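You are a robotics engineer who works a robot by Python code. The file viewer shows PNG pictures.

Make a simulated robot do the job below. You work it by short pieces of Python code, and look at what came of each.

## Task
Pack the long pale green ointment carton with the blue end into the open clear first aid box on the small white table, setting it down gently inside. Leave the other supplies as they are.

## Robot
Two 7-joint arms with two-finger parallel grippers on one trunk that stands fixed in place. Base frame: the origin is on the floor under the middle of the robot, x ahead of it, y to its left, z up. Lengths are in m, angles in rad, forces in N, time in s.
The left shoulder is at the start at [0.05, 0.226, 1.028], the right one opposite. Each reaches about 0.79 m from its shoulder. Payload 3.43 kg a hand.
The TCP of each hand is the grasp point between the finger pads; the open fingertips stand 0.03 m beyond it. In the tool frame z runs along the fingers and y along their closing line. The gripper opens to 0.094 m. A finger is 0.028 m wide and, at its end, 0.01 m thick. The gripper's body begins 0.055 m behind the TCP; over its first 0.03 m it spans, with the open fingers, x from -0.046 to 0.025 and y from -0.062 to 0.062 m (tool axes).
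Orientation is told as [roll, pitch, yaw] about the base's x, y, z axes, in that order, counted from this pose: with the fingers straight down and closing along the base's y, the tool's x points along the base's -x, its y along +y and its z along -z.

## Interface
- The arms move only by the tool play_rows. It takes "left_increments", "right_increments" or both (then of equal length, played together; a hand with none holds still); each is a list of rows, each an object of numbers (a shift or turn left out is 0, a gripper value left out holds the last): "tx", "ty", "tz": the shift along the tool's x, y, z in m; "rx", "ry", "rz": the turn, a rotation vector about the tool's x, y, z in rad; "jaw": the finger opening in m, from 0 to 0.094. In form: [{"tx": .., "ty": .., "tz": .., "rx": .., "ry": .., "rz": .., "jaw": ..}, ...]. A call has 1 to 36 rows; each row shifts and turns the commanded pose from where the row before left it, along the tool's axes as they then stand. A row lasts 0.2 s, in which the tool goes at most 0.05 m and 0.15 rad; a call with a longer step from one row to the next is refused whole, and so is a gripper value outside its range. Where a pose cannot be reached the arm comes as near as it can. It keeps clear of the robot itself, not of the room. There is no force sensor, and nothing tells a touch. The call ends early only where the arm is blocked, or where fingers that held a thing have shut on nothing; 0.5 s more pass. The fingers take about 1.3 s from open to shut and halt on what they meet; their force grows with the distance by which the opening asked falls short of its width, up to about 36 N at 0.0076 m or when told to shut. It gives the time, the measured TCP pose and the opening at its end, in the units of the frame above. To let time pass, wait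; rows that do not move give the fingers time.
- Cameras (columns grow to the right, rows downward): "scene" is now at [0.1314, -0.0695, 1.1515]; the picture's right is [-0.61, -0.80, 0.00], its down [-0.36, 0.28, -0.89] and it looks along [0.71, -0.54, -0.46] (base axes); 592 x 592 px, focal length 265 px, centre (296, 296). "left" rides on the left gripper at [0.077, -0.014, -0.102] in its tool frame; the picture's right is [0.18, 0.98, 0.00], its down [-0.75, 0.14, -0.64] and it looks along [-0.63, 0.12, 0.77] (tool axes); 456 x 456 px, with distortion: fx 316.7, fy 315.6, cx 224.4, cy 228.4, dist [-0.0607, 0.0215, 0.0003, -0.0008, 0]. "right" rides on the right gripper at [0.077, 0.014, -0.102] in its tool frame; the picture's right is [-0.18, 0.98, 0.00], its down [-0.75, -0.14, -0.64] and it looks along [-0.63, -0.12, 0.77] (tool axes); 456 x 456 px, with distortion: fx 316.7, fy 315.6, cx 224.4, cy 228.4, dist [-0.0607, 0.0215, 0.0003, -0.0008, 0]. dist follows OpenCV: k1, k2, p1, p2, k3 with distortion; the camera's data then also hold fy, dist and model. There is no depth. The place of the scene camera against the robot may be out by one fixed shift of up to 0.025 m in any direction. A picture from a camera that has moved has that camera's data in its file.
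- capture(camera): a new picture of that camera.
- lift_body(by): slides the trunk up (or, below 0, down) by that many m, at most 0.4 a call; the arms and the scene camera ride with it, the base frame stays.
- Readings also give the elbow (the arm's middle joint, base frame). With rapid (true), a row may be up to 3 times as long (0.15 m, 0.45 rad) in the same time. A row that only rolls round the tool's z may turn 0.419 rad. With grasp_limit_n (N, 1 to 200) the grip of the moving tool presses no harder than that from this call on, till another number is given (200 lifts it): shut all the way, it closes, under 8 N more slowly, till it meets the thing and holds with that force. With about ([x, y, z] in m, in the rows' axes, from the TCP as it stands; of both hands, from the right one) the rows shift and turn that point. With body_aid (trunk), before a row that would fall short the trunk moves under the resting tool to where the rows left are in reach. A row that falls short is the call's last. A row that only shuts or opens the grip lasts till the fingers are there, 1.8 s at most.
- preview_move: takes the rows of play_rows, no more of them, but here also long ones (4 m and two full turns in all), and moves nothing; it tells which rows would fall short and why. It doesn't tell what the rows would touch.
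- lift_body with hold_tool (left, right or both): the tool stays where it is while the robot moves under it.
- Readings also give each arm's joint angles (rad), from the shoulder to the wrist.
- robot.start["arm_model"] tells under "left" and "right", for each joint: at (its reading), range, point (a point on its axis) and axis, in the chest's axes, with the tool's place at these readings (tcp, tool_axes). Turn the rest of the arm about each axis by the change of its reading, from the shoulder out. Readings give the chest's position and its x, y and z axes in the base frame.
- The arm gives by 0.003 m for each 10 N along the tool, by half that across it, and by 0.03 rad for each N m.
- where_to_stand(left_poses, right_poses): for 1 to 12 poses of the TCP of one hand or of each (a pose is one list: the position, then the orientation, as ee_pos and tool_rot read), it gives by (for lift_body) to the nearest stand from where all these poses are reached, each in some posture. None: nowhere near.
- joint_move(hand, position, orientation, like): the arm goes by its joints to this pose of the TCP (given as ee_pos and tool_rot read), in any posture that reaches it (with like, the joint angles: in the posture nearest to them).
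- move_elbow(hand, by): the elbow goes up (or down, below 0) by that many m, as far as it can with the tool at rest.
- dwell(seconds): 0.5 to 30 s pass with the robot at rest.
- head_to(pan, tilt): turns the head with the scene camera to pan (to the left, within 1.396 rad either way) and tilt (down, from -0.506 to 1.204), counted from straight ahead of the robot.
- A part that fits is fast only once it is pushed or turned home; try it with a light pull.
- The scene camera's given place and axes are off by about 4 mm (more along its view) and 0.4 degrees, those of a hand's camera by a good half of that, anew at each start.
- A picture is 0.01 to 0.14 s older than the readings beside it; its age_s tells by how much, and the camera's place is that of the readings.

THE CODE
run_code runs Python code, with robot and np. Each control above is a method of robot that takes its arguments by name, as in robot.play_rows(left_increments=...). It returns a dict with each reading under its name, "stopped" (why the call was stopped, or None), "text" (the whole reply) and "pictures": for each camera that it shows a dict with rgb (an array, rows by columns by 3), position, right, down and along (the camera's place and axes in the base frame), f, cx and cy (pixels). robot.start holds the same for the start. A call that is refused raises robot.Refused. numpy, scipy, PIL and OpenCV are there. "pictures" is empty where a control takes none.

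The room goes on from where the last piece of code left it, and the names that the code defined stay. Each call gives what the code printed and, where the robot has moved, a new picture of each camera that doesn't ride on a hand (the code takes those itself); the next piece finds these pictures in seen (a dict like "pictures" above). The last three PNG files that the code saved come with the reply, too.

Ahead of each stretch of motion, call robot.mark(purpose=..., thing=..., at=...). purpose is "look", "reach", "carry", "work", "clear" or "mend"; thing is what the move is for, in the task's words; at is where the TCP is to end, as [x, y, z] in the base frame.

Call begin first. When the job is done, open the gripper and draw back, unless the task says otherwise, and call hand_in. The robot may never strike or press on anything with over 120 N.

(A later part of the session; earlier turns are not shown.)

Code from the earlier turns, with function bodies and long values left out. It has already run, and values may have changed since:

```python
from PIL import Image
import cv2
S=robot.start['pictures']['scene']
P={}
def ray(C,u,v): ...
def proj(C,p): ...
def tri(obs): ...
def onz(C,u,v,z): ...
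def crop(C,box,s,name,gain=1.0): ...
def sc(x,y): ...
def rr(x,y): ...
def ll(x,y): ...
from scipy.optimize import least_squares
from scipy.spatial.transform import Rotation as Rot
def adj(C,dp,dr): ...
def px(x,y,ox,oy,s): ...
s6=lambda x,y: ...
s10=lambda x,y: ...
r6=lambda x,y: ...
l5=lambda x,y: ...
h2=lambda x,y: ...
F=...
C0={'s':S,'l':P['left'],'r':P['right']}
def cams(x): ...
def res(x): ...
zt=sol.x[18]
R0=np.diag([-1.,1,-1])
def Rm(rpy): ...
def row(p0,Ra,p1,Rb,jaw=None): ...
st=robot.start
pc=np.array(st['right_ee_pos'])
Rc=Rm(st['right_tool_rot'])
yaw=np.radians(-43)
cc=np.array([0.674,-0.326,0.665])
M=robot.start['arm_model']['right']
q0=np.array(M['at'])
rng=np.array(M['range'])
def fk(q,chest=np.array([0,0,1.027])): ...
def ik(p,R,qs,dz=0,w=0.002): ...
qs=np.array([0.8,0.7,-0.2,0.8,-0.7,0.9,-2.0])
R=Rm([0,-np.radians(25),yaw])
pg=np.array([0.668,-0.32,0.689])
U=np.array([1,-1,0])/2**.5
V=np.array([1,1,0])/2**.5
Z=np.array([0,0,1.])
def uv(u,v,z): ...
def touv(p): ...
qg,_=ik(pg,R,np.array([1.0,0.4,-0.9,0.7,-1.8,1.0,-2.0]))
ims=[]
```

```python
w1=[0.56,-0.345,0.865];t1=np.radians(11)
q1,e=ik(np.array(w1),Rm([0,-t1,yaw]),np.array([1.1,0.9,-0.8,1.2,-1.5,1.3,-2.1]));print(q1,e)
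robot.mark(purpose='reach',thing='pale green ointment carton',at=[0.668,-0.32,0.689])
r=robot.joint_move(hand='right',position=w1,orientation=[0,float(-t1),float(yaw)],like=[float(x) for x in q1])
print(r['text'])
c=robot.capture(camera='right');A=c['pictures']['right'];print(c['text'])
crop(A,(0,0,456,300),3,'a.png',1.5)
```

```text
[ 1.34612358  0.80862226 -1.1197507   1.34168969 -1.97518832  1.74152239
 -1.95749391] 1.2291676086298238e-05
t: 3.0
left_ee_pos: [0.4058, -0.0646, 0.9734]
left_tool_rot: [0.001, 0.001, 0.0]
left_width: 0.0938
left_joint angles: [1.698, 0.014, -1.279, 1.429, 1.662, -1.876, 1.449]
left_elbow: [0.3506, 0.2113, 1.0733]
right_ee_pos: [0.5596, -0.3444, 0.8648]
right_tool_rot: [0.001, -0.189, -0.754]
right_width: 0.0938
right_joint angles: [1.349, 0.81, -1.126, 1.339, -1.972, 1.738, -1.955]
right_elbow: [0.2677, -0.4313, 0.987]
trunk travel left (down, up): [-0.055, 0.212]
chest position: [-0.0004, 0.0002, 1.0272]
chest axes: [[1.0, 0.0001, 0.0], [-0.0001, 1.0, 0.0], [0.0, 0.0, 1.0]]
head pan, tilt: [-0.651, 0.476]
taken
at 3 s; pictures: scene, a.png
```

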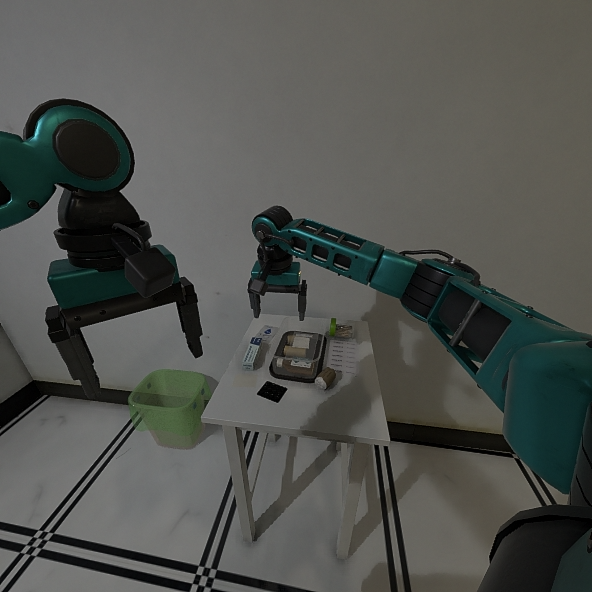

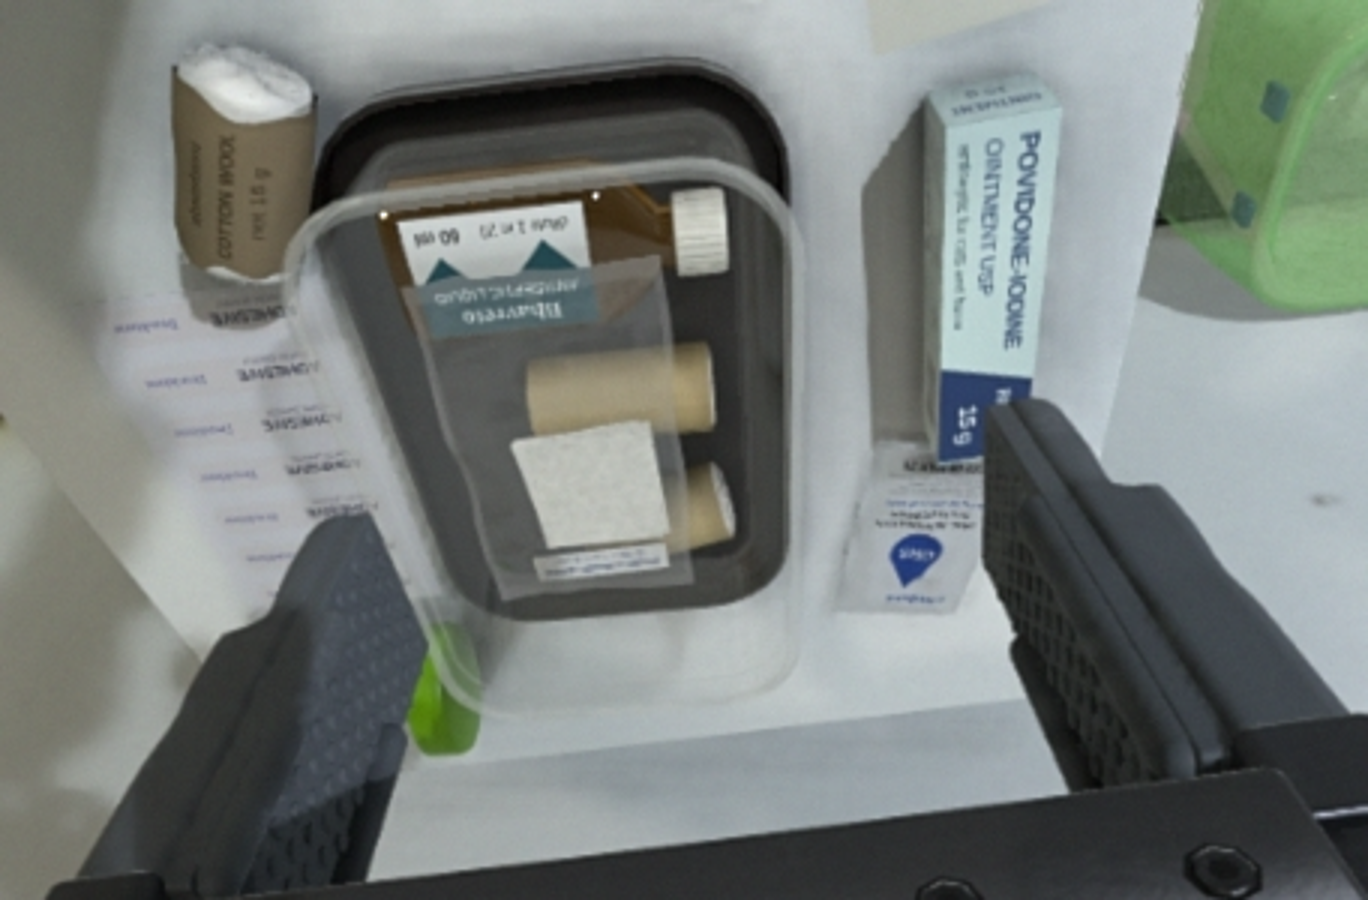

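```python
rA=r
crop(A,(280,10,380,170),7,'a1.png',1.5)
crop(A,(85,10,280,250),5,'a2.png',1.7)
```

```text
at 3 s; pictures: a1.png, a2.png
```

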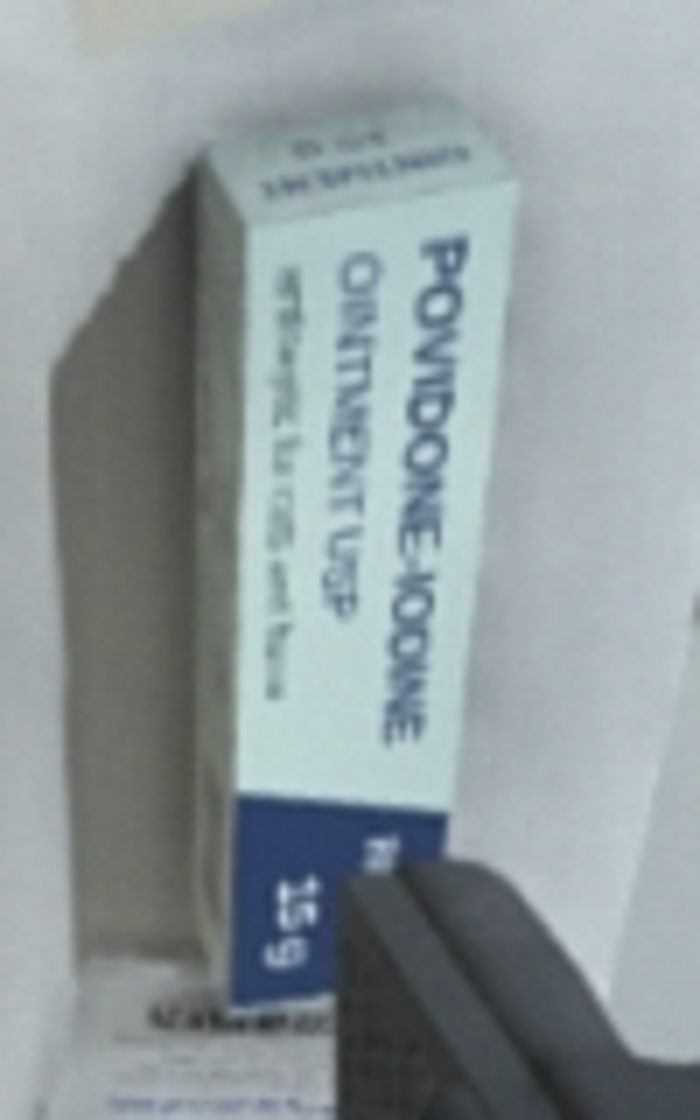

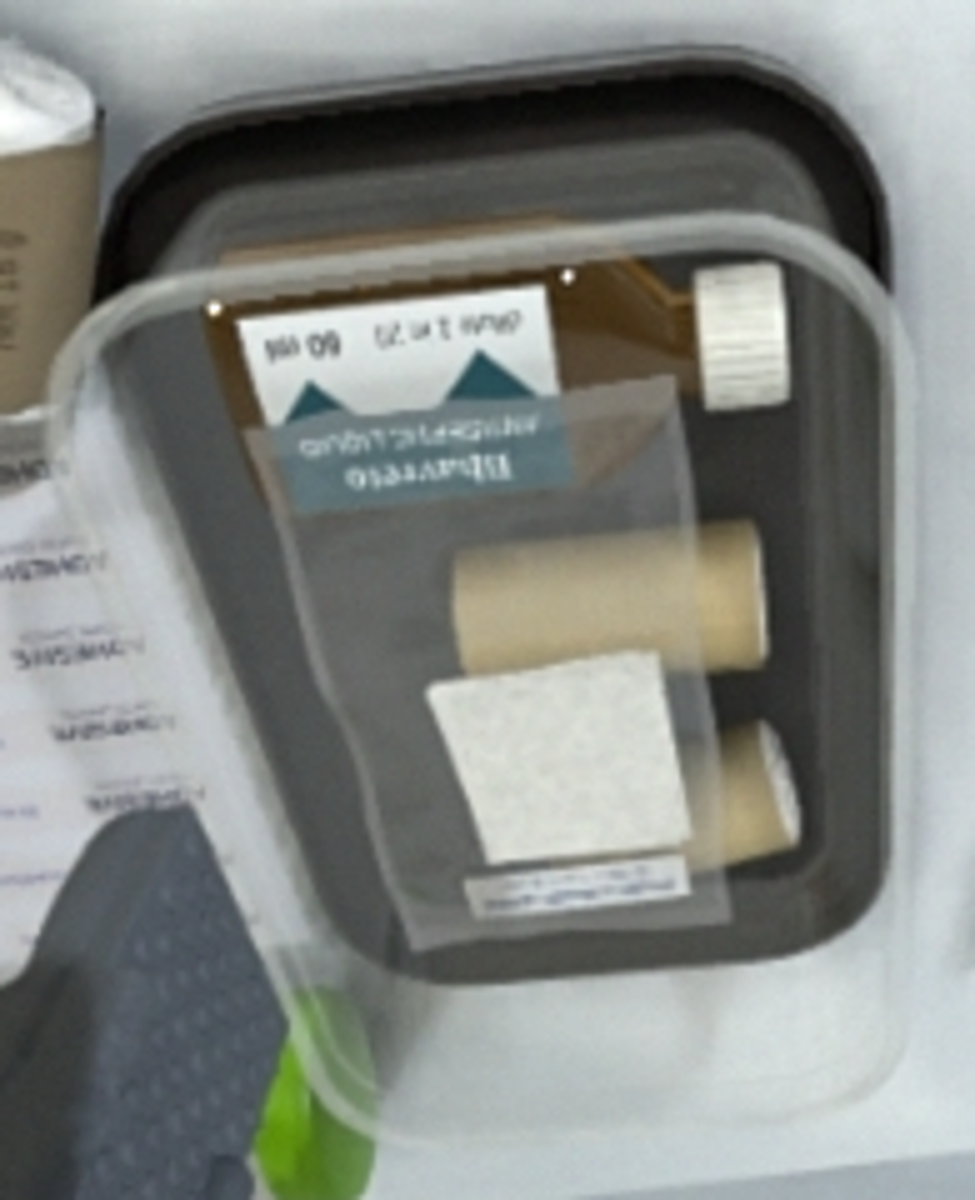

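```python
a7=lambda x,y:px(x,y,280,10,7); a5=lambda x,y:px(x,y,85,10,5); a3=lambda x,y:px(x,y,0,0,3)
F2=[(t,dict(o)) for t,o in F]
F2[8][1]['a']=a7(519,180);F2[9][1]['a']=a7(247,229);F2[10][1]['a']=a7(236,793);F2[11][1]['a']=a7(449,813);F2[12][1]['a']=a7(200,148)
F2+=[('free',{'s':s10(319,278),'a':a7(229,1008)}),
('free',{'s':s10(790,380),'r':r6(460,540),'a':a5(426,684)}),
('free',{'s':s10(622,365),'r':r6(590,607),'a':a5(659,650)}),
('free',{'s':s10(797,280),'r':r6(368,645),'a':a5(488,864)}),
('free',{'s':s10(655,262),'r':r6(495,712),'a':a5(691,840)}),
('free',{'s':s10(612,548),'r':r6(732,425),'a':a5(545,284)}),
('free',{'s':s10(805,577),'a':a5(237,322)}),
('free',{'r':r6(635,508),'a':a5(577,482)}),
('free',{'r':r6(503,420),'a':a5(298,516)}),
('free',{'r':r6(322,672),'a':a5(476,918)}),
('free',{'r':r6(457,742),'a':a5(690,894)}),
('tab',{'s':s10(258,778),'r':r6(1072,352),'l':l5(315,540)}),
('tab',{'s':s10(278,645),'r':r6(995,460),'a':a3(876,55)}),
]
C0['a']=A;RT={'r':Rc,'a':Rm(rA['right_tool_rot'])}
def cams(x):
    C={k:adj(C0[k],x[i*6:i*6+3],x[i*6+3:i*6+6]) for i,k in enumerate('sl')}
    for k,Rt in RT.items(): C[k]=adj(C0[k],Rt@x[12:15],Rt@x[15:18])
    return C
def fit(F):
    p0=np.array([tri([(C0[k],*v) for k,v in o.items()])[0] for _,o in F])
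    def res(x):
        C=cams(x);zt=x[18];pts=x[19:].reshape(-1,3);r=[]
        for (t,o),p in zip(F,pts):
            for k,v in o.items(): r+=list((proj(C[k],p)-v)/0.5)
            if t=='floor': r.append(p[2]/0.0005)
            if t=='tab': r.append((p[2]-zt)/0.001)
        r+=list(x[0:3]/0.012)+list(x[3:6]/0.005)+list(x[6:9]/0.002)+list(x[9:12]/0.004)+list(x[12:15]/0.002)+list(x[15:18]/0.004)
        return np.array(r)
    return least_squares(res,np.r_[np.zeros(18),0.65,p0.ravel()],loss='soft_l1')
sol=fit(F2);print(sol.cost,sol.x[:18].reshape(3,6).round(4),sol.x[18])
for i,p in enumerate(sol.x[19:].reshape(-1,3)):print(i,p.round(4),touv(p))
C1=cams(sol.x);zt=sol.x[18]
# rim height by line consistency
for z in [0.71,0.72,0.725,0.73,0.74]:
    print(z,'near',touv(onz(C1['a'],*a5(450,247),z))[0],touv(onz(C1['s'],*s10(600,480),z))[0],touv(onz(C1['r'],*r6(850,490),z))[0],
     'left',touv(onz(C1['a'],*a5(905,600),z))[1],touv(onz(C1['r'],*r6(830,685),z))[1],'right',touv(onz(C1['a'],*a5(125,600),z))[1],touv(onz(C1['r'],*r6(350,530),z))[1],touv(onz(C1['s'],*s10(915,350),z))[1],'far',touv(onz(C1['a'],*a5(620,1130),z))[0],touv(onz(C1['s'],*s10(700,62),z))[0])
def ortho(C,z,u0=0.58,u1=0.88,v0=0.0,v1=0.30,n=900):
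    us=np.linspace(u1,u0,n);vs=np.linspace(v1,v0,n);uu,vv=np.meshgrid(us,vs,indexing='ij')
    p=uu[...,None]*U+vv[...,None]*V+z*Z;m=proj(C,p).astype(np.float32)
    im=np.clip(cv2.remap(C['rgb'],m[0],m[1],cv2.INTER_CUBIC)*1.6,0,255).astype(np.uint8)
    for u in np.arange(0.6,u1,0.02):
        y=int((u1-u)/(u1-u0)*n);cv2.line(im,(0,y),(12,y),(255,0,0));cv2.putText(im,'%.2f'%u,(14,y+4),0,.4,(255,0,0))
    for v in np.arange(0.02,v1,0.02):
        x=int((v1-v)/(v1-v0)*n);cv2.line(im,(x,0),(x,12),(255,0,0));cv2.putText(im,'%.2f'%v,(x-14,24),0,.4,(255,0,0))
    return im
Image.fromarray(ortho(C1['a'],0.682)).save('o.png')
```

```text
23.0221452723505 [[-0.0157  0.0117  0.0017 -0.0071 -0.0041  0.001 ]
 [ 0.001  -0.0008  0.0001  0.0003 -0.0011 -0.0015]
 [ 0.001  -0.0016 -0.0009 -0.001   0.0048  0.0005]] 0.6478244424315841
0 [ 0.5519 -0.0359 -0.    ] [ 0.4156  0.3649 -0.    ]
1 [0.9844 0.3831 0.    ] [0.4252 0.9669 0.    ]
2 [ 0.4943 -0.2933  0.648 ] [0.5569 0.1421 0.648 ]
3 [ 0.548  -0.2657  0.6479] [0.5754 0.1996 0.6479]
4 [ 0.5716 -0.3095  0.6478] [0.623  0.1853 0.6478]
5 [ 0.5167 -0.3375  0.648 ] [0.604  0.1268 0.648 ]
6 [ 0.5652 -0.1342  0.6478] [0.4945 0.3047 0.6478]
7 [ 0.2773 -0.4213  0.6478] [ 0.494  -0.1018  0.6478]
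8 [ 0.6488 -0.2778  0.6702] [0.6552 0.2624 0.6702]
9 [ 0.6262 -0.3005  0.6717] [0.6553 0.2302 0.6717]
10 [ 0.6823 -0.353   0.673 ] [0.7321 0.2328 0.673 ]
11 [ 0.7112 -0.3369  0.6715] [0.7411 0.2647 0.6715]
12 [ 0.6251 -0.3001  0.6483] [0.6542 0.2298 0.6483]
13 [ 0.71   -0.3789  0.6736] [0.77   0.2341 0.6736]
14 [ 0.5768 -0.4532  0.6829] [0.7283 0.0874 0.6829]
15 [ 0.6121 -0.4216  0.6795] [0.7309 0.1347 0.6795]
16 [ 0.612  -0.4879  0.6828] [0.7777 0.0878 0.6828]
17 [ 0.6453 -0.4563  0.6831] [0.7789 0.1336 0.6831]
18 [ 0.5546 -0.3738  0.6781] [0.6565 0.1279 0.6781]
19 [ 0.5153 -0.4091  0.6782] [0.6537 0.0751 0.6782]
20 [ 0.5803 -0.4031  0.6741] [0.6954 0.1253 0.6741]
21 [ 0.5393 -0.434   0.6821] [0.6882 0.0744 0.6821]
22 [ 0.6178 -0.5029  0.6845] [0.7924 0.0812 0.6845]
23 [ 0.655  -0.4698  0.6832] [0.7953 0.131  0.6832]
24 [ 0.5703 -0.2753  0.647 ] [0.5979 0.2086 0.647 ]
25 [ 0.606  -0.3017  0.6477] [0.6418 0.2152 0.6477]
0.71 near 0.6359 0.6459 0.6388 left 0.1819 0.1901 right 0.0489 0.0501 0.0515 far 0.8449 0.8531
0.72 near 0.6322 0.6341 0.6336 left 0.181 0.1827 right 0.0535 0.0463 0.0513 far 0.8324 0.8365
0.725 near 0.6303 0.6282 0.631 left 0.1806 0.1789 right 0.0559 0.0444 0.0511 far 0.8262 0.8283
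0.73 near 0.6284 0.6223 0.6283 left 0.1802 0.1752 right 0.0582 0.0426 0.051 far 0.82 0.8201
0.74 near 0.6247 0.6105 0.623 left 0.1793 0.1678 right 0.0629 0.0387 0.0508 far 0.8076 0.8036
at 3 s; pictures: o.png
```

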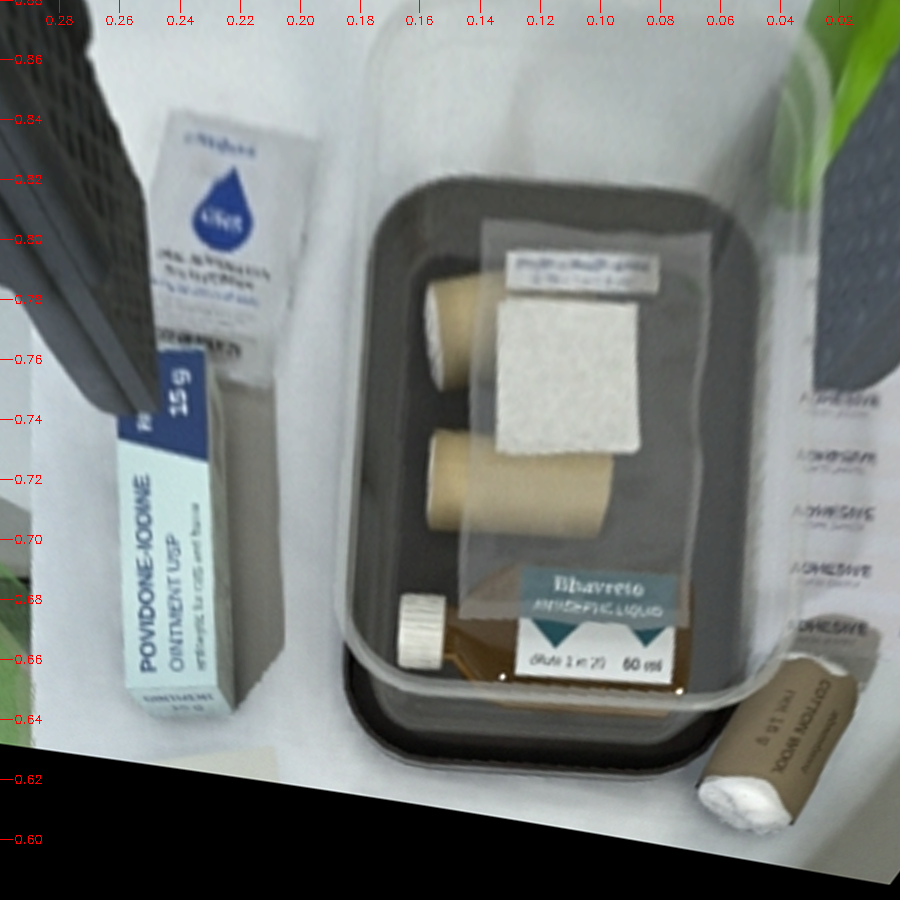

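```python
from scipy.spatial.transform import Slerp
from scipy.special import comb
def bez(ctrl,s):
    n=len(ctrl)-1;return sum(comb(n,i)*(1-s)**(n-i)*s**i*np.array(c) for i,c in enumerate(ctrl))
def path(ctrl,Ra,Rb,n,j0=None,j1=None,ease=lambda t:0.5-0.5*np.cos(np.pi*t)):
    sl=Slerp([0,1],Rot.from_matrix([Ra,Rb]));ss=np.clip([ease(t) for t in np.linspace(0,1,n+1)],0,1)
    ps=[bez(ctrl,s) for s in ss];Rs=[sl(s).as_matrix() for s in ss]
    return [row(ps[i],Rs[i],ps[i+1],Rs[i+1],j1) for i in range(n)],np.array(ps)
tilt=np.radians(22);yaw=np.radians(-43.1);Rg=Rm([0,-tilt,yaw])
pg=uv(0.706,0.2475,0.686);pre=pg-Rg[:,2]*0.065
p_=np.array(rA['right_ee_pos']);R_=Rm(rA['right_tool_rot'])
rows,ps=path([p_,pre-Rg[:,2]*0.06,pre],R_,Rg,9,j1=0.06)
print(np.array([touv(p) for p in ps]))
pv=robot.preview_move(right_increments=rows+[row(pre,Rg,pg,Rg),row(pg,Rg,pg+[0,0,0.1],Rg),row(pg+[0,0,0.1],Rg,uv(.725,.115,.786),Rg),row(uv(.725,.115,.786),Rg,uv(.725,.115,.72),Rg)])['text'];print(pv)
if 'short' not in pv or 'no row' in pv.lower():
    rB=robot.play_rows(right_increments=rows);print(rB['text'],pre)
    B=robot.capture(camera='right')['pictures']['right'];crop(B,(0,0,456,300),3,'b.png',1.5)
```

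```text
[[0.6392 0.1522 0.8648]
 [0.6404 0.1577 0.861 ]
 [0.6439 0.1728 0.8502]
 [0.6494 0.1932 0.8338]
 [0.6562 0.2138 0.8141]
 [0.6635 0.2302 0.7935]
 [0.6706 0.2405 0.7745]
 [0.6764 0.2452 0.7594]
 [0.6803 0.2466 0.7496]
 [0.6817 0.2467 0.7463]]
every row is in reach
t: 5.2
left_ee_pos: [0.4058, -0.0644, 0.9734]
left_tool_rot: [0.001, 0.001, 0.0]
left_width: 0.0938
left_joint angles: [1.698, 0.014, -1.279, 1.429, 1.662, -1.878, 1.449]
left_elbow: [0.3506, 0.2113, 1.0733]
right_ee_pos: [0.6574, -0.3092, 0.7453]
right_tool_rot: [0.001, -0.388, -0.752]
right_width: 0.0601
right_joint angles: [1.271, 0.442, -1.279, 0.805, -2.227, 1.321, -1.998]
right_elbow: [0.3247, -0.3395, 0.9475]
right joints allow a turn about the tool's z of: [5.236, -1.047]
trunk travel left (down, up): [-0.055, 0.212]
chest position: [-0.0004, 0.0002, 1.0272]
chest axes: [[1.0, 0.0, 0.0], [0.0, 1.0, 0.0], [0.0, 0.0, 1.0]]
head pan, tilt: [-0.651, 0.476] [ 0.65644728 -0.30757113  0.74626695]
at 5 s; pictures: scene, b.png
```

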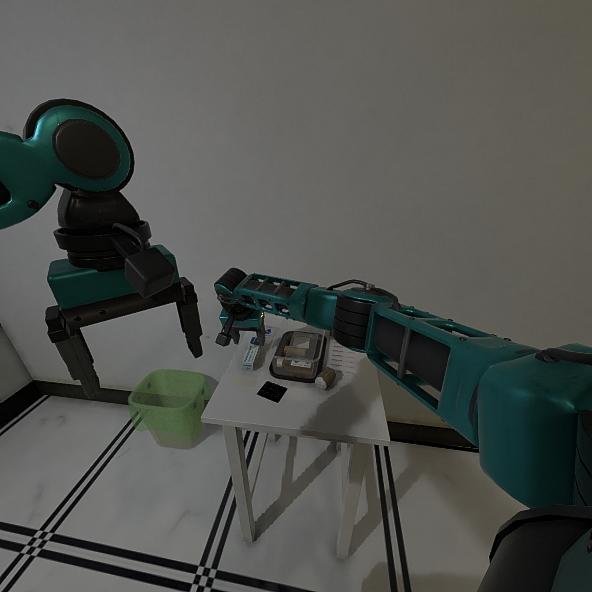

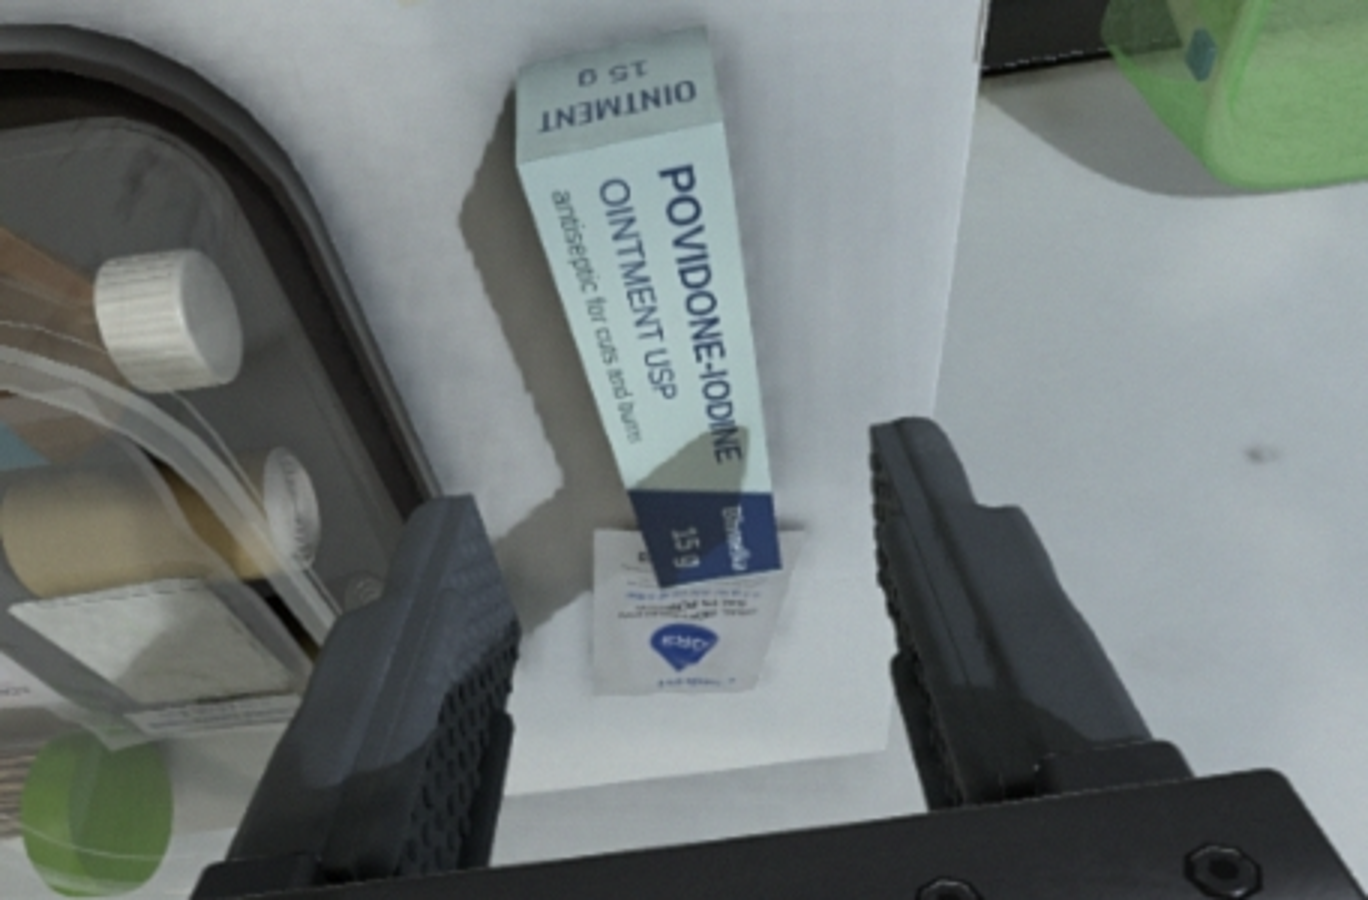

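```python
F3=[(t,dict(o)) for t,o in F2]
for i,q in [(8,(723,121)),(9,(518,166)),(10,(627,489)),(11,(773,493)),(12,(518,68)),(13,(660,587)),(14,(8,607)),(15,(202,578))]:F3[i][1]['b']=a3(*q)
F3+=[('free',{'s':s10(222,270),'b':a3(781,568)}),('tab',{'a':a7(452,95),'b':a3(704,26)})]
C0['b']=B;RT['b']=Rm(rB['right_tool_rot'])
sol=fit(F3);print(sol.cost,sol.x[:18].reshape(3,6).round(4),sol.x[18])
X=sol.x[19:].reshape(-1,3)
for i,p in enumerate(X):
    if i>7:print(i,touv(p),(RT['b'].T@(p-rB['right_ee_pos'])).round(4))
C1=cams(sol.x);zt=sol.x[18]
pB=np.array(rB['right_ee_pos'])
for C in (B,C1['b']):
  print([((proj(C,pB+RT['b']@np.array([x,y,0.03]))+.5)*3).round() for x in(0.014,-0.014) for y in(-0.03,0.03)])
```

```text
32.70949521240738 [[-0.0178  0.0129  0.0054 -0.0017 -0.009   0.0008]
 [ 0.0009 -0.0005  0.0023  0.0062 -0.0065 -0.0014]
 [ 0.0031  0.     -0.0035 -0.0066 -0.0007  0.0036]] 0.6508093422936795
8 [0.6533 0.2645 0.6759] [0.0536 0.0192 0.0531]
9 [0.654  0.233  0.6765] [ 0.0537 -0.0122  0.0523]
10 [0.731  0.2356 0.677 ] [-0.0178 -0.0122  0.0811]
11 [0.7398 0.2673 0.6768] [-0.0268  0.0191  0.085 ]
12 [0.6532 0.2332 0.6511] [ 0.0641 -0.0121  0.0756]
13 [0.7689 0.237  0.678 ] [-0.0532 -0.0121  0.0945]
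14 [0.7279 0.0902 0.6848] [-0.0134 -0.1575  0.0706]
15 [0.7297 0.1376 0.6838] [-0.0161 -0.1102  0.0729]
16 [0.7769 0.0903 0.6852] [-0.0589 -0.159   0.0888]
17 [0.7782 0.1363 0.6859] [-0.0618 -0.1131  0.0893]
18 [0.6552 0.1309 0.6811] [ 0.054  -0.1143  0.0471]
19 [0.6522 0.0782 0.6808] [ 0.0585 -0.1669  0.0456]
20 [0.6943 0.1282 0.6767] [ 0.0196 -0.1184  0.066 ]
21 [0.6871 0.0773 0.6843] [ 0.025  -0.169   0.0555]
22 [0.7918 0.0837 0.6868] [-0.0731 -0.1662  0.0929]
23 [0.7947 0.1336 0.6859] [-0.077  -0.1164  0.0955]
24 [0.5969 0.2122 0.6502] [ 0.1171 -0.0311  0.0548]
25 [0.641  0.2184 0.6508] [ 0.076  -0.0264  0.071 ]
26 [0.7656 0.2678 0.6799] [-0.0518  0.0187  0.0919]
27 [0.6522 0.2641 0.6507] [0.0642 0.0189 0.0759]
[array([459., 478.]), array([848., 410.]), array([511., 621.]), array([860., 567.])]
[array([465., 486.]), array([842., 419.]), array([516., 625.]), array([855., 570.])]
at 5 s; pictures: none, as the robot has not moved
```

```python
RB=RT['b']
pg=uv(0.705,0.2492,0.688)
rows,ps=path([pB,pg],RB,RB,6)
robot.mark(purpose='reach',thing='pale green ointment carton',at=[float(x) for x in pg])
rG=robot.play_rows(right_increments=rows+[{'jaw':0.0}],grasp_limit_n=13);print(rG['text'],pg)
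G=robot.capture(camera='right')['pictures']['right'];crop(G,(0,0,456,300),3,'g.png',1.5)
```

```text
t: 9.5
left_ee_pos: [0.4058, -0.0645, 0.9735]
left_tool_rot: [0.001, 0.001, 0.0]
left_width: 0.0938
left_joint angles: [1.698, 0.014, -1.279, 1.429, 1.662, -1.878, 1.449]
left_elbow: [0.3506, 0.2113, 1.0733]
right_ee_pos: [0.6745, -0.3213, 0.6898]
right_tool_rot: [-0.003, -0.387, -0.747]
right_width: 0.03
right_joint angles: [1.248, 0.234, -1.278, 0.328, -2.197, 1.098, -2.196]
right_elbow: [0.3367, -0.2772, 0.9379]
right joints allow a turn about the tool's z of: [5.236, -0.698]
trunk travel left (down, up): [-0.055, 0.212]
chest position: [-0.0004, 0.0002, 1.0272]
chest axes: [[1.0, 0.0, 0.0], [0.0, 1.0, 0.0], [0.0, 0.0, 1.0]]
head pan, tilt: [-0.651, 0.476] [ 0.67472129 -0.32229927  0.688     ]
at 10 s; pictures: scene, g.png
```

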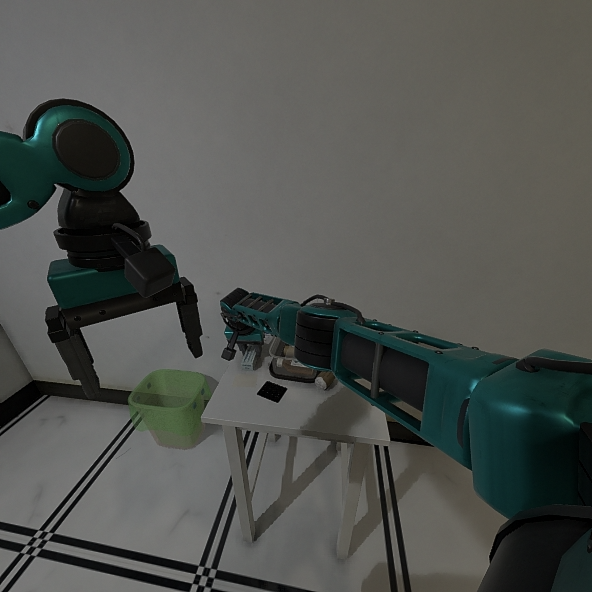

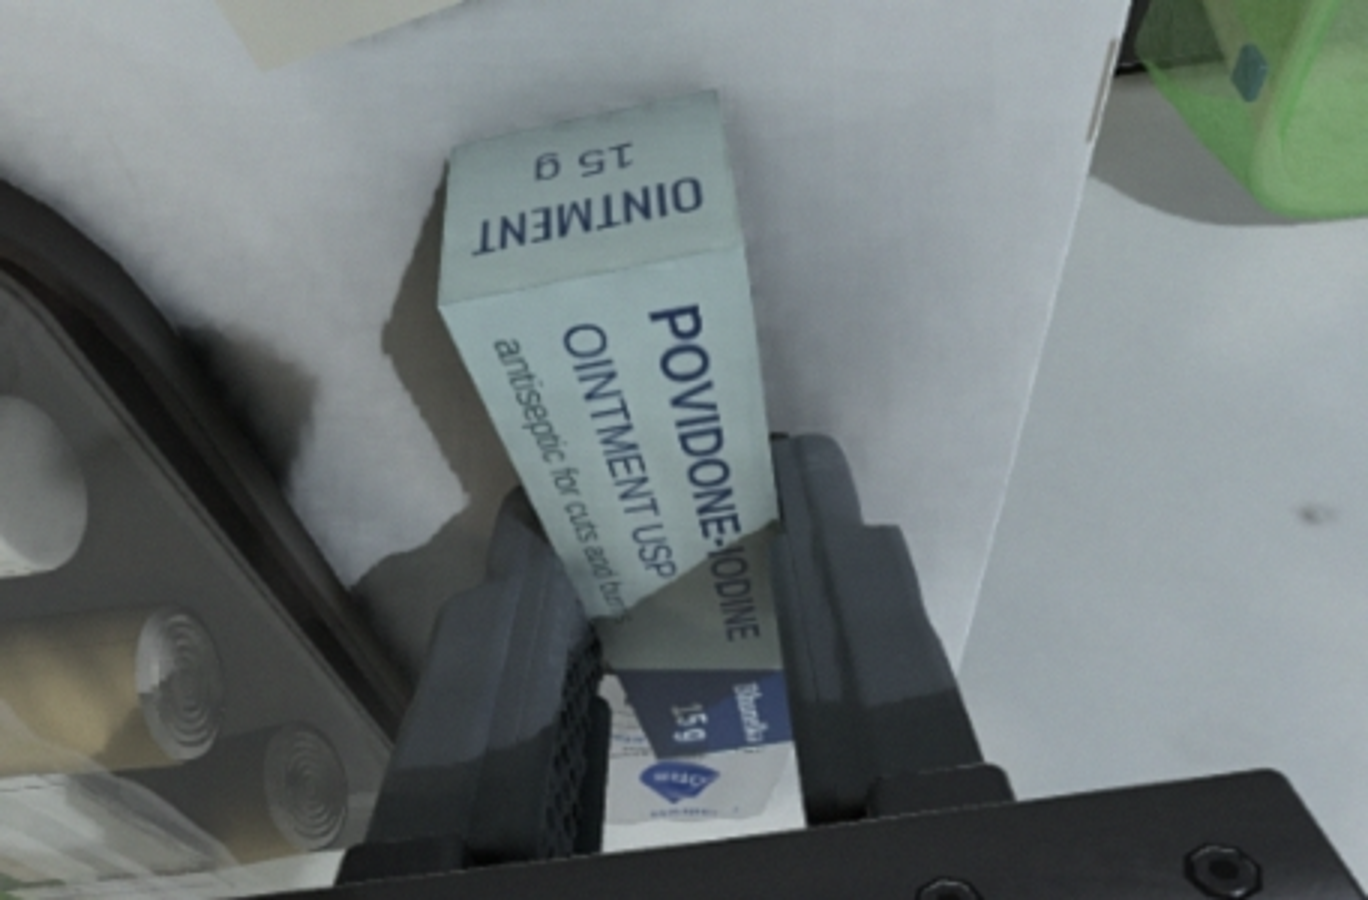

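```python
pG=np.array(rG['right_ee_pos']);RG=Rm(rG['right_tool_rot'])
ab=uv(0.732,0.119,0.765);Rp=Rm([0,-0.387,np.radians(-44.5)])
rows,ps=path([pG,pG+[0,0,0.07],pG+[0,0,0.13],uv(0.712,0.235,0.82),uv(0.73,0.125,0.82),ab+[0,0,0.045],ab],RG,Rp,16)
print(np.array([touv(p) for p in ps]))
pv=robot.preview_move(right_increments=rows)['text'];print(pv)
if 'every row' in pv:
    robot.mark(purpose='carry',thing='pale green ointment carton',at=[float(x) for x in uv(0.732,0.119,0.724)])
    rH=robot.play_rows(right_increments=rows);print(rH['text'],touv(rH['right_ee_pos']))
    H=robot.capture(camera='right')['pictures']['right'];crop(H,(0,0,456,300),3,'h.png',1.5)
```

```text
[[0.7041 0.2498 0.6898]
 [0.7041 0.2497 0.6938]
 [0.7041 0.2497 0.7055]
 [0.7042 0.2495 0.7236]
 [0.7046 0.2485 0.7456]
 [0.7056 0.2451 0.7682]
 [0.7077 0.2371 0.7879]
 [0.7111 0.2226 0.8023]
 [0.7157 0.2016 0.8105]
 [0.7207 0.177  0.8128]
 [0.7253 0.1536 0.8102]
 [0.7287 0.1358 0.8039]
 [0.7307 0.1253 0.7947]
 [0.7316 0.1206 0.7843]
 [0.7319 0.1192 0.7745]
 [0.732  0.119  0.7675]
 [0.732  0.119  0.765 ]]
every row is in reach
t: 11.8
left_ee_pos: [0.4058, -0.0645, 0.9735]
left_tool_rot: [0.001, 0.001, 0.001]
left_width: 0.0938
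left_joint angles: [1.698, 0.014, -1.279, 1.429, 1.662, -1.878, 1.449]
left_elbow: [0.3506, 0.2113, 1.0733]
right_ee_pos: [0.6529, -0.358, 0.8076]
right_tool_rot: [0.001, -0.387, -0.765]
right_width: 0.0181
right_joint angles: [1.368, 0.562, -1.272, 0.873, -2.159, 1.41, -2.073]
right_elbow: [0.311, -0.372, 0.9781]
right joints allow a turn about the tool's z of: [5.236, -0.873]
trunk travel left (down, up): [-0.055, 0.211]
chest position: [-0.0004, 0.0002, 1.0272]
chest axes: [[1.0, 0.0, 0.0], [0.0, 1.0, 0.0], [0.0, 0.0, 1.0]]
head pan, tilt: [-0.651, 0.476]
stopped in row 8 (right hand): the held thing left the tool; the commanded pose is now the measured one [0.7148 0.2085 0.8076]
at 12 s; pictures: scene, h.png
```

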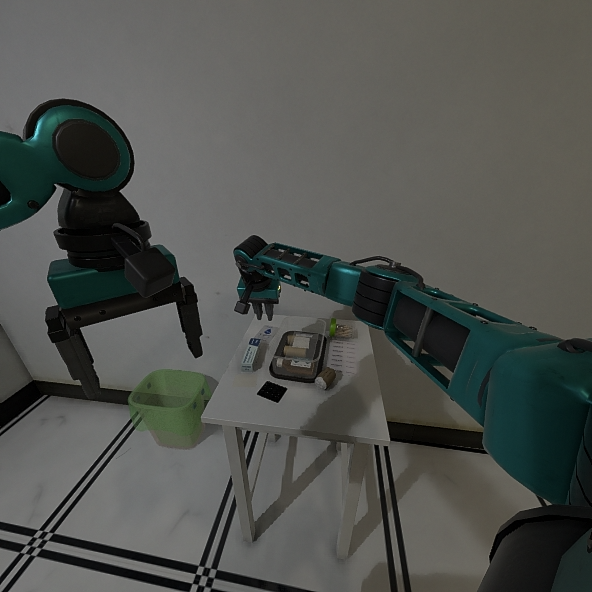

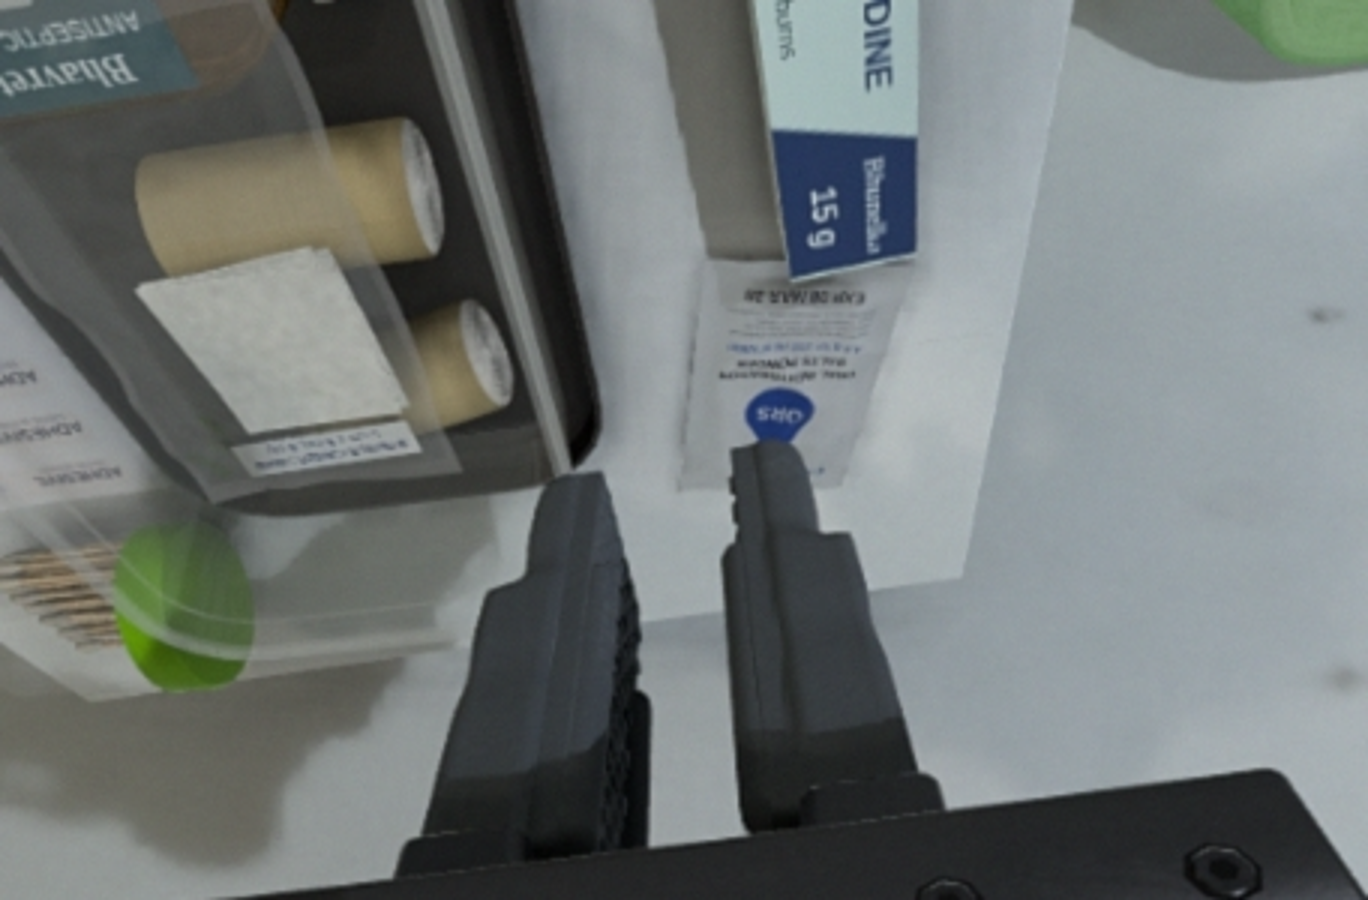

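```python
x=sol.x
def fixc(C,r): 
    Rt=Rm(r['right_tool_rot']);return adj(C,Rt@x[12:15],Rt@x[15:18])
H1=fixc(H,rH);G1=fixc(G,rG)
for i,q in [(10,(771,129)),(11,(917,137)),(13,(791,279)),(26,(915,253))]:print(touv(X[i]),touv(onz(H1,*a3(*q),0.677)))
def ony(C,r,q,y):
    o,d=ray(C,*q);Rt=Rm(r['right_tool_rot']);o=Rt.T@(o-r['right_ee_pos']);d=Rt.T@d
    return (o+d*(y-o[1])/d[1]).round(4)
for nm,CA,CB,CG in [('raw',A,B,G),('fit',C1['a'],C1['b'],G1)]:
    print(nm,'A-',ony(CA,rA,a3(372,515),-.047),ony(CA,rA,a3(428,648),-.047),'A+',ony(CA,rA,a3(987,408),.047),ony(CA,rA,a3(983,562),.047))
    print('B-',ony(CB,rB,a3(471,494),-.03),ony(CB,rB,a3(521,630),-.03))
    print('carton in G',[ony(CG,rG,a3(*q),-.0155) for q in[(440,306),(449,150),(610,668),(655,760)]])
crop(G,(130,120,330,290),6,'g.png',2.2)
crop(A,(300,120,456,290),6,'a1.png',2.5)
crop(B,(70,150,200,300),6,'b.png',2.5)
print(robot.capture(camera='scene').keys())
```

```text
[0.731  0.2356 0.677 ] [0.7256 0.2377 0.677 ]
[0.7398 0.2673 0.6768] [0.7336 0.2695 0.677 ]
[0.7689 0.237  0.678 ] [0.7657 0.2401 0.677 ]
[0.7656 0.2678 0.6799] [0.7642 0.271  0.677 ]
raw A- [ 0.0096 -0.047   0.0302] [-0.0168 -0.047   0.0293] A+ [0.0124 0.047  0.0258] [-0.014   0.047   0.0262]
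B- [ 0.0095 -0.03    0.0329] [-0.0185 -0.03    0.0334]
carton in G [array([ 0.051 , -0.0155, -0.0091]), array([ 0.061 , -0.0155,  0.0127]), array([-0.0149, -0.0155,  0.0156]), array([-0.0496, -0.0155,  0.0295])]
fit A- [ 0.012  -0.047   0.0285] [-0.0145 -0.047   0.0273] A+ [0.0164 0.047  0.0196] [-0.0098  0.047   0.0203]
B- [ 0.0116 -0.03    0.0317] [-0.0166 -0.03    0.0319]
carton in G [array([ 0.0536, -0.0155, -0.0107]), array([ 0.0636, -0.0155,  0.0124]), array([-0.0134, -0.0155,  0.0142]), array([-0.0485, -0.0155,  0.0282])]
dict_keys(['stopped', 'text', 'taken', 'pictures'])
at 12 s; pictures: g.png, a1.png, b.png
```

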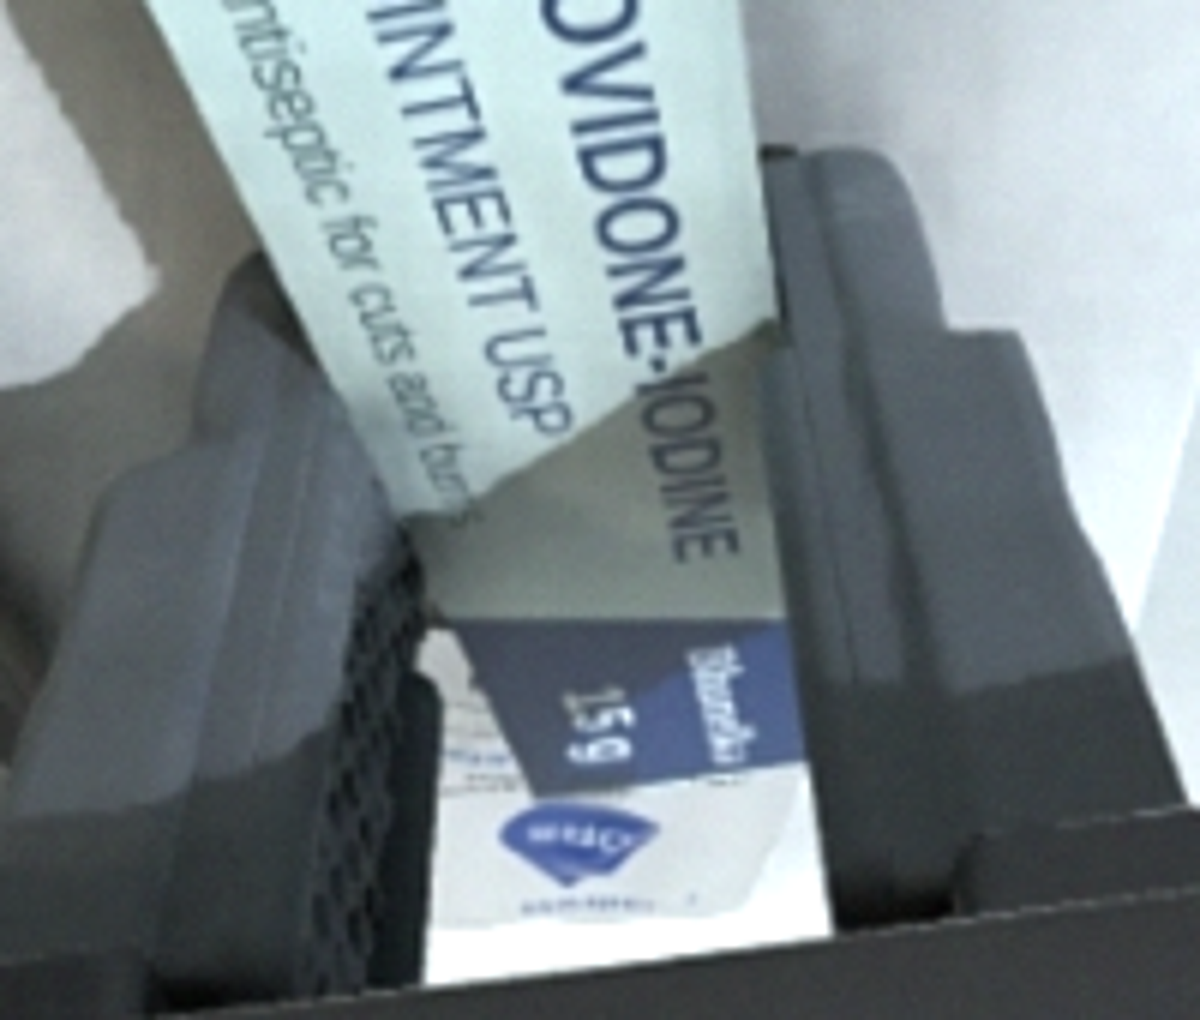

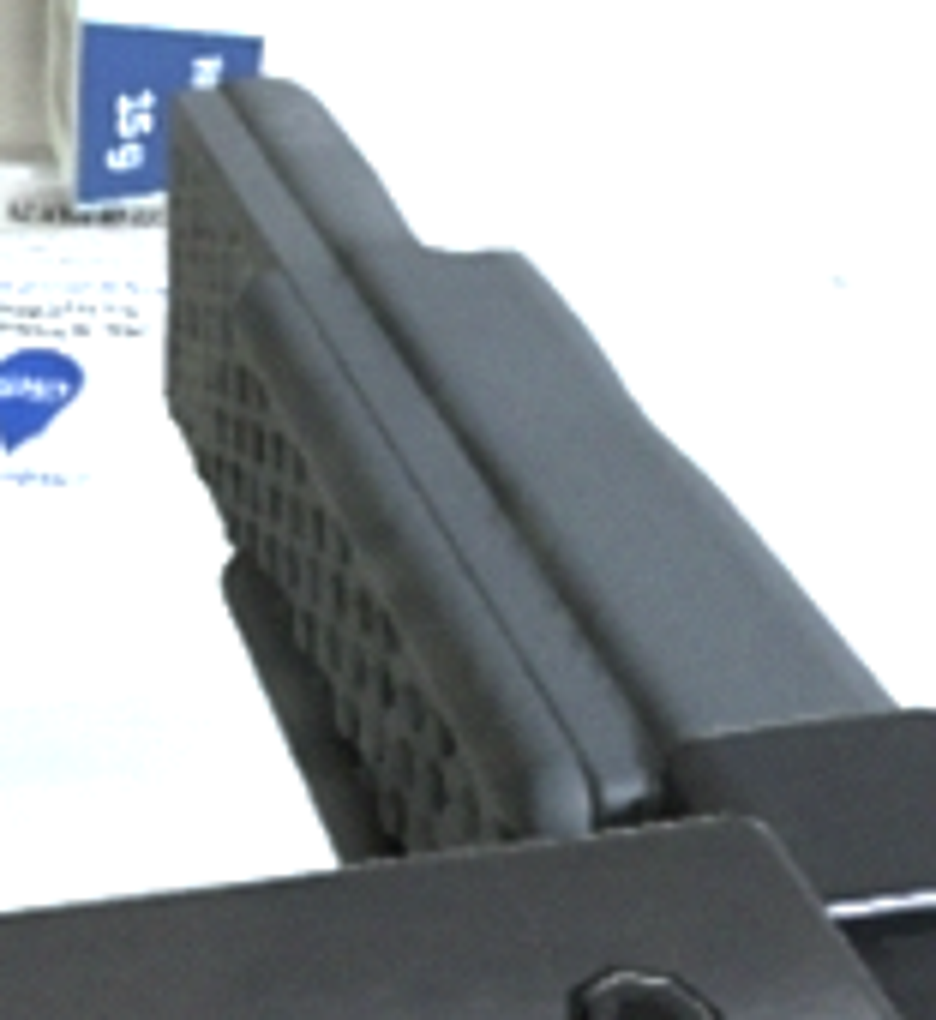

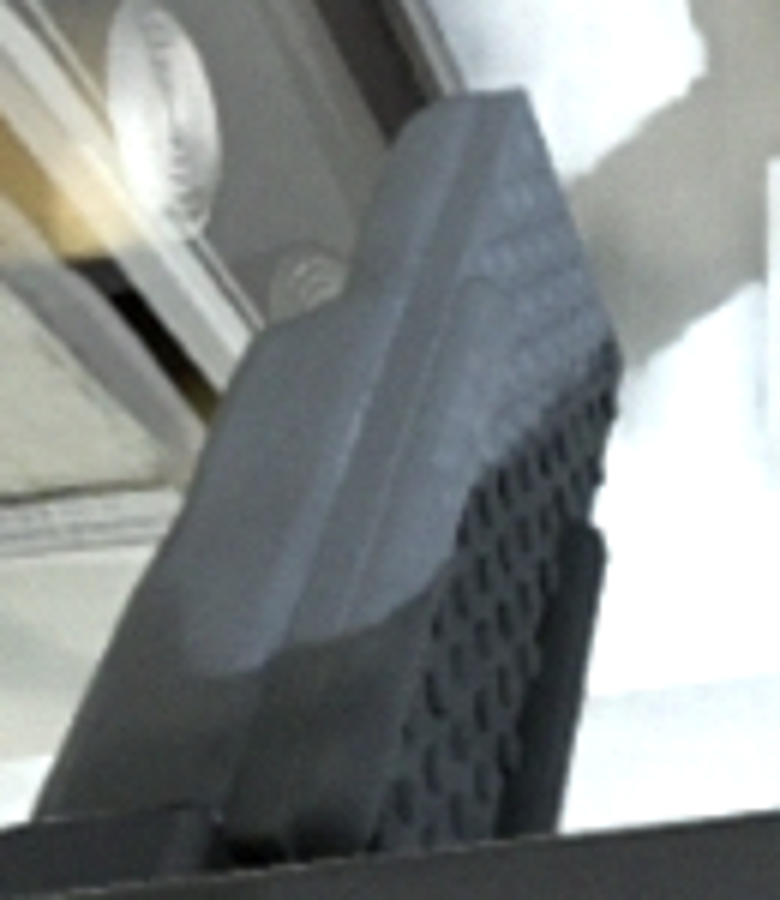

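```python
for i,q in [(14,(136,286)),(15,(325,247)),(16,(247,434)),(17,(410,410)),(22,(250,478)),(23,(423,452))]:print(touv(X[i]),touv(onz(H1,*a3(*q),X[i][2])))
S2=robot.capture(camera='scene')['pictures']['scene']
a=np.hstack([S['rgb'][310:400,230:300],S2['rgb'][310:400,230:300]])
Image.fromarray(np.clip(a*1.7,0,255).astype(np.uint8)).resize((1260,810),Image.BICUBIC).save('s.png')
c=robot.capture(camera='right');H2=c['pictures']['right']
Image.fromarray(np.clip(np.hstack([H['rgb'][:300,120:340],H2['rgb'][:300,120:340]])*1.7,0,255).astype(np.uint8)).resize((1320,900),Image.BICUBIC).save('h.png')
for i,q,z in [(8,(744,243),.6762),(9,(440,306),.6762),(12,(449,150),.651),(27,(716,88),.651),(13,(655,760),.677)]:print('G',touv(X[i]),touv(onz(G1,*a3(*q),z)))
print(touv(rG['right_ee_pos']))
```

```text
[0.7279 0.0902 0.6848] [0.7274 0.0902 0.6848]
[0.7297 0.1376 0.6838] [0.7283 0.1359 0.6838]
[0.7769 0.0903 0.6852] [0.7768 0.0894 0.6852]
[0.7782 0.1363 0.6859] [0.7783 0.1358 0.6859]
[0.7918 0.0837 0.6868] [0.7916 0.0821 0.6868]
[0.7947 0.1336 0.6859] [0.7946 0.133  0.6859]
G [0.6533 0.2645 0.6759] [0.6524 0.2625 0.6762]
G [0.654  0.233  0.6765] [0.6536 0.2311 0.6762]
G [0.6532 0.2332 0.6511] [0.6524 0.2313 0.651 ]
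G [0.6522 0.2641 0.6507] [0.651  0.2623 0.651 ]
G [0.7689 0.237  0.678 ] [0.7717 0.2348 0.677 ]
[0.7041 0.2498 0.6898]
at 12 s; pictures: s.png, h.png
```

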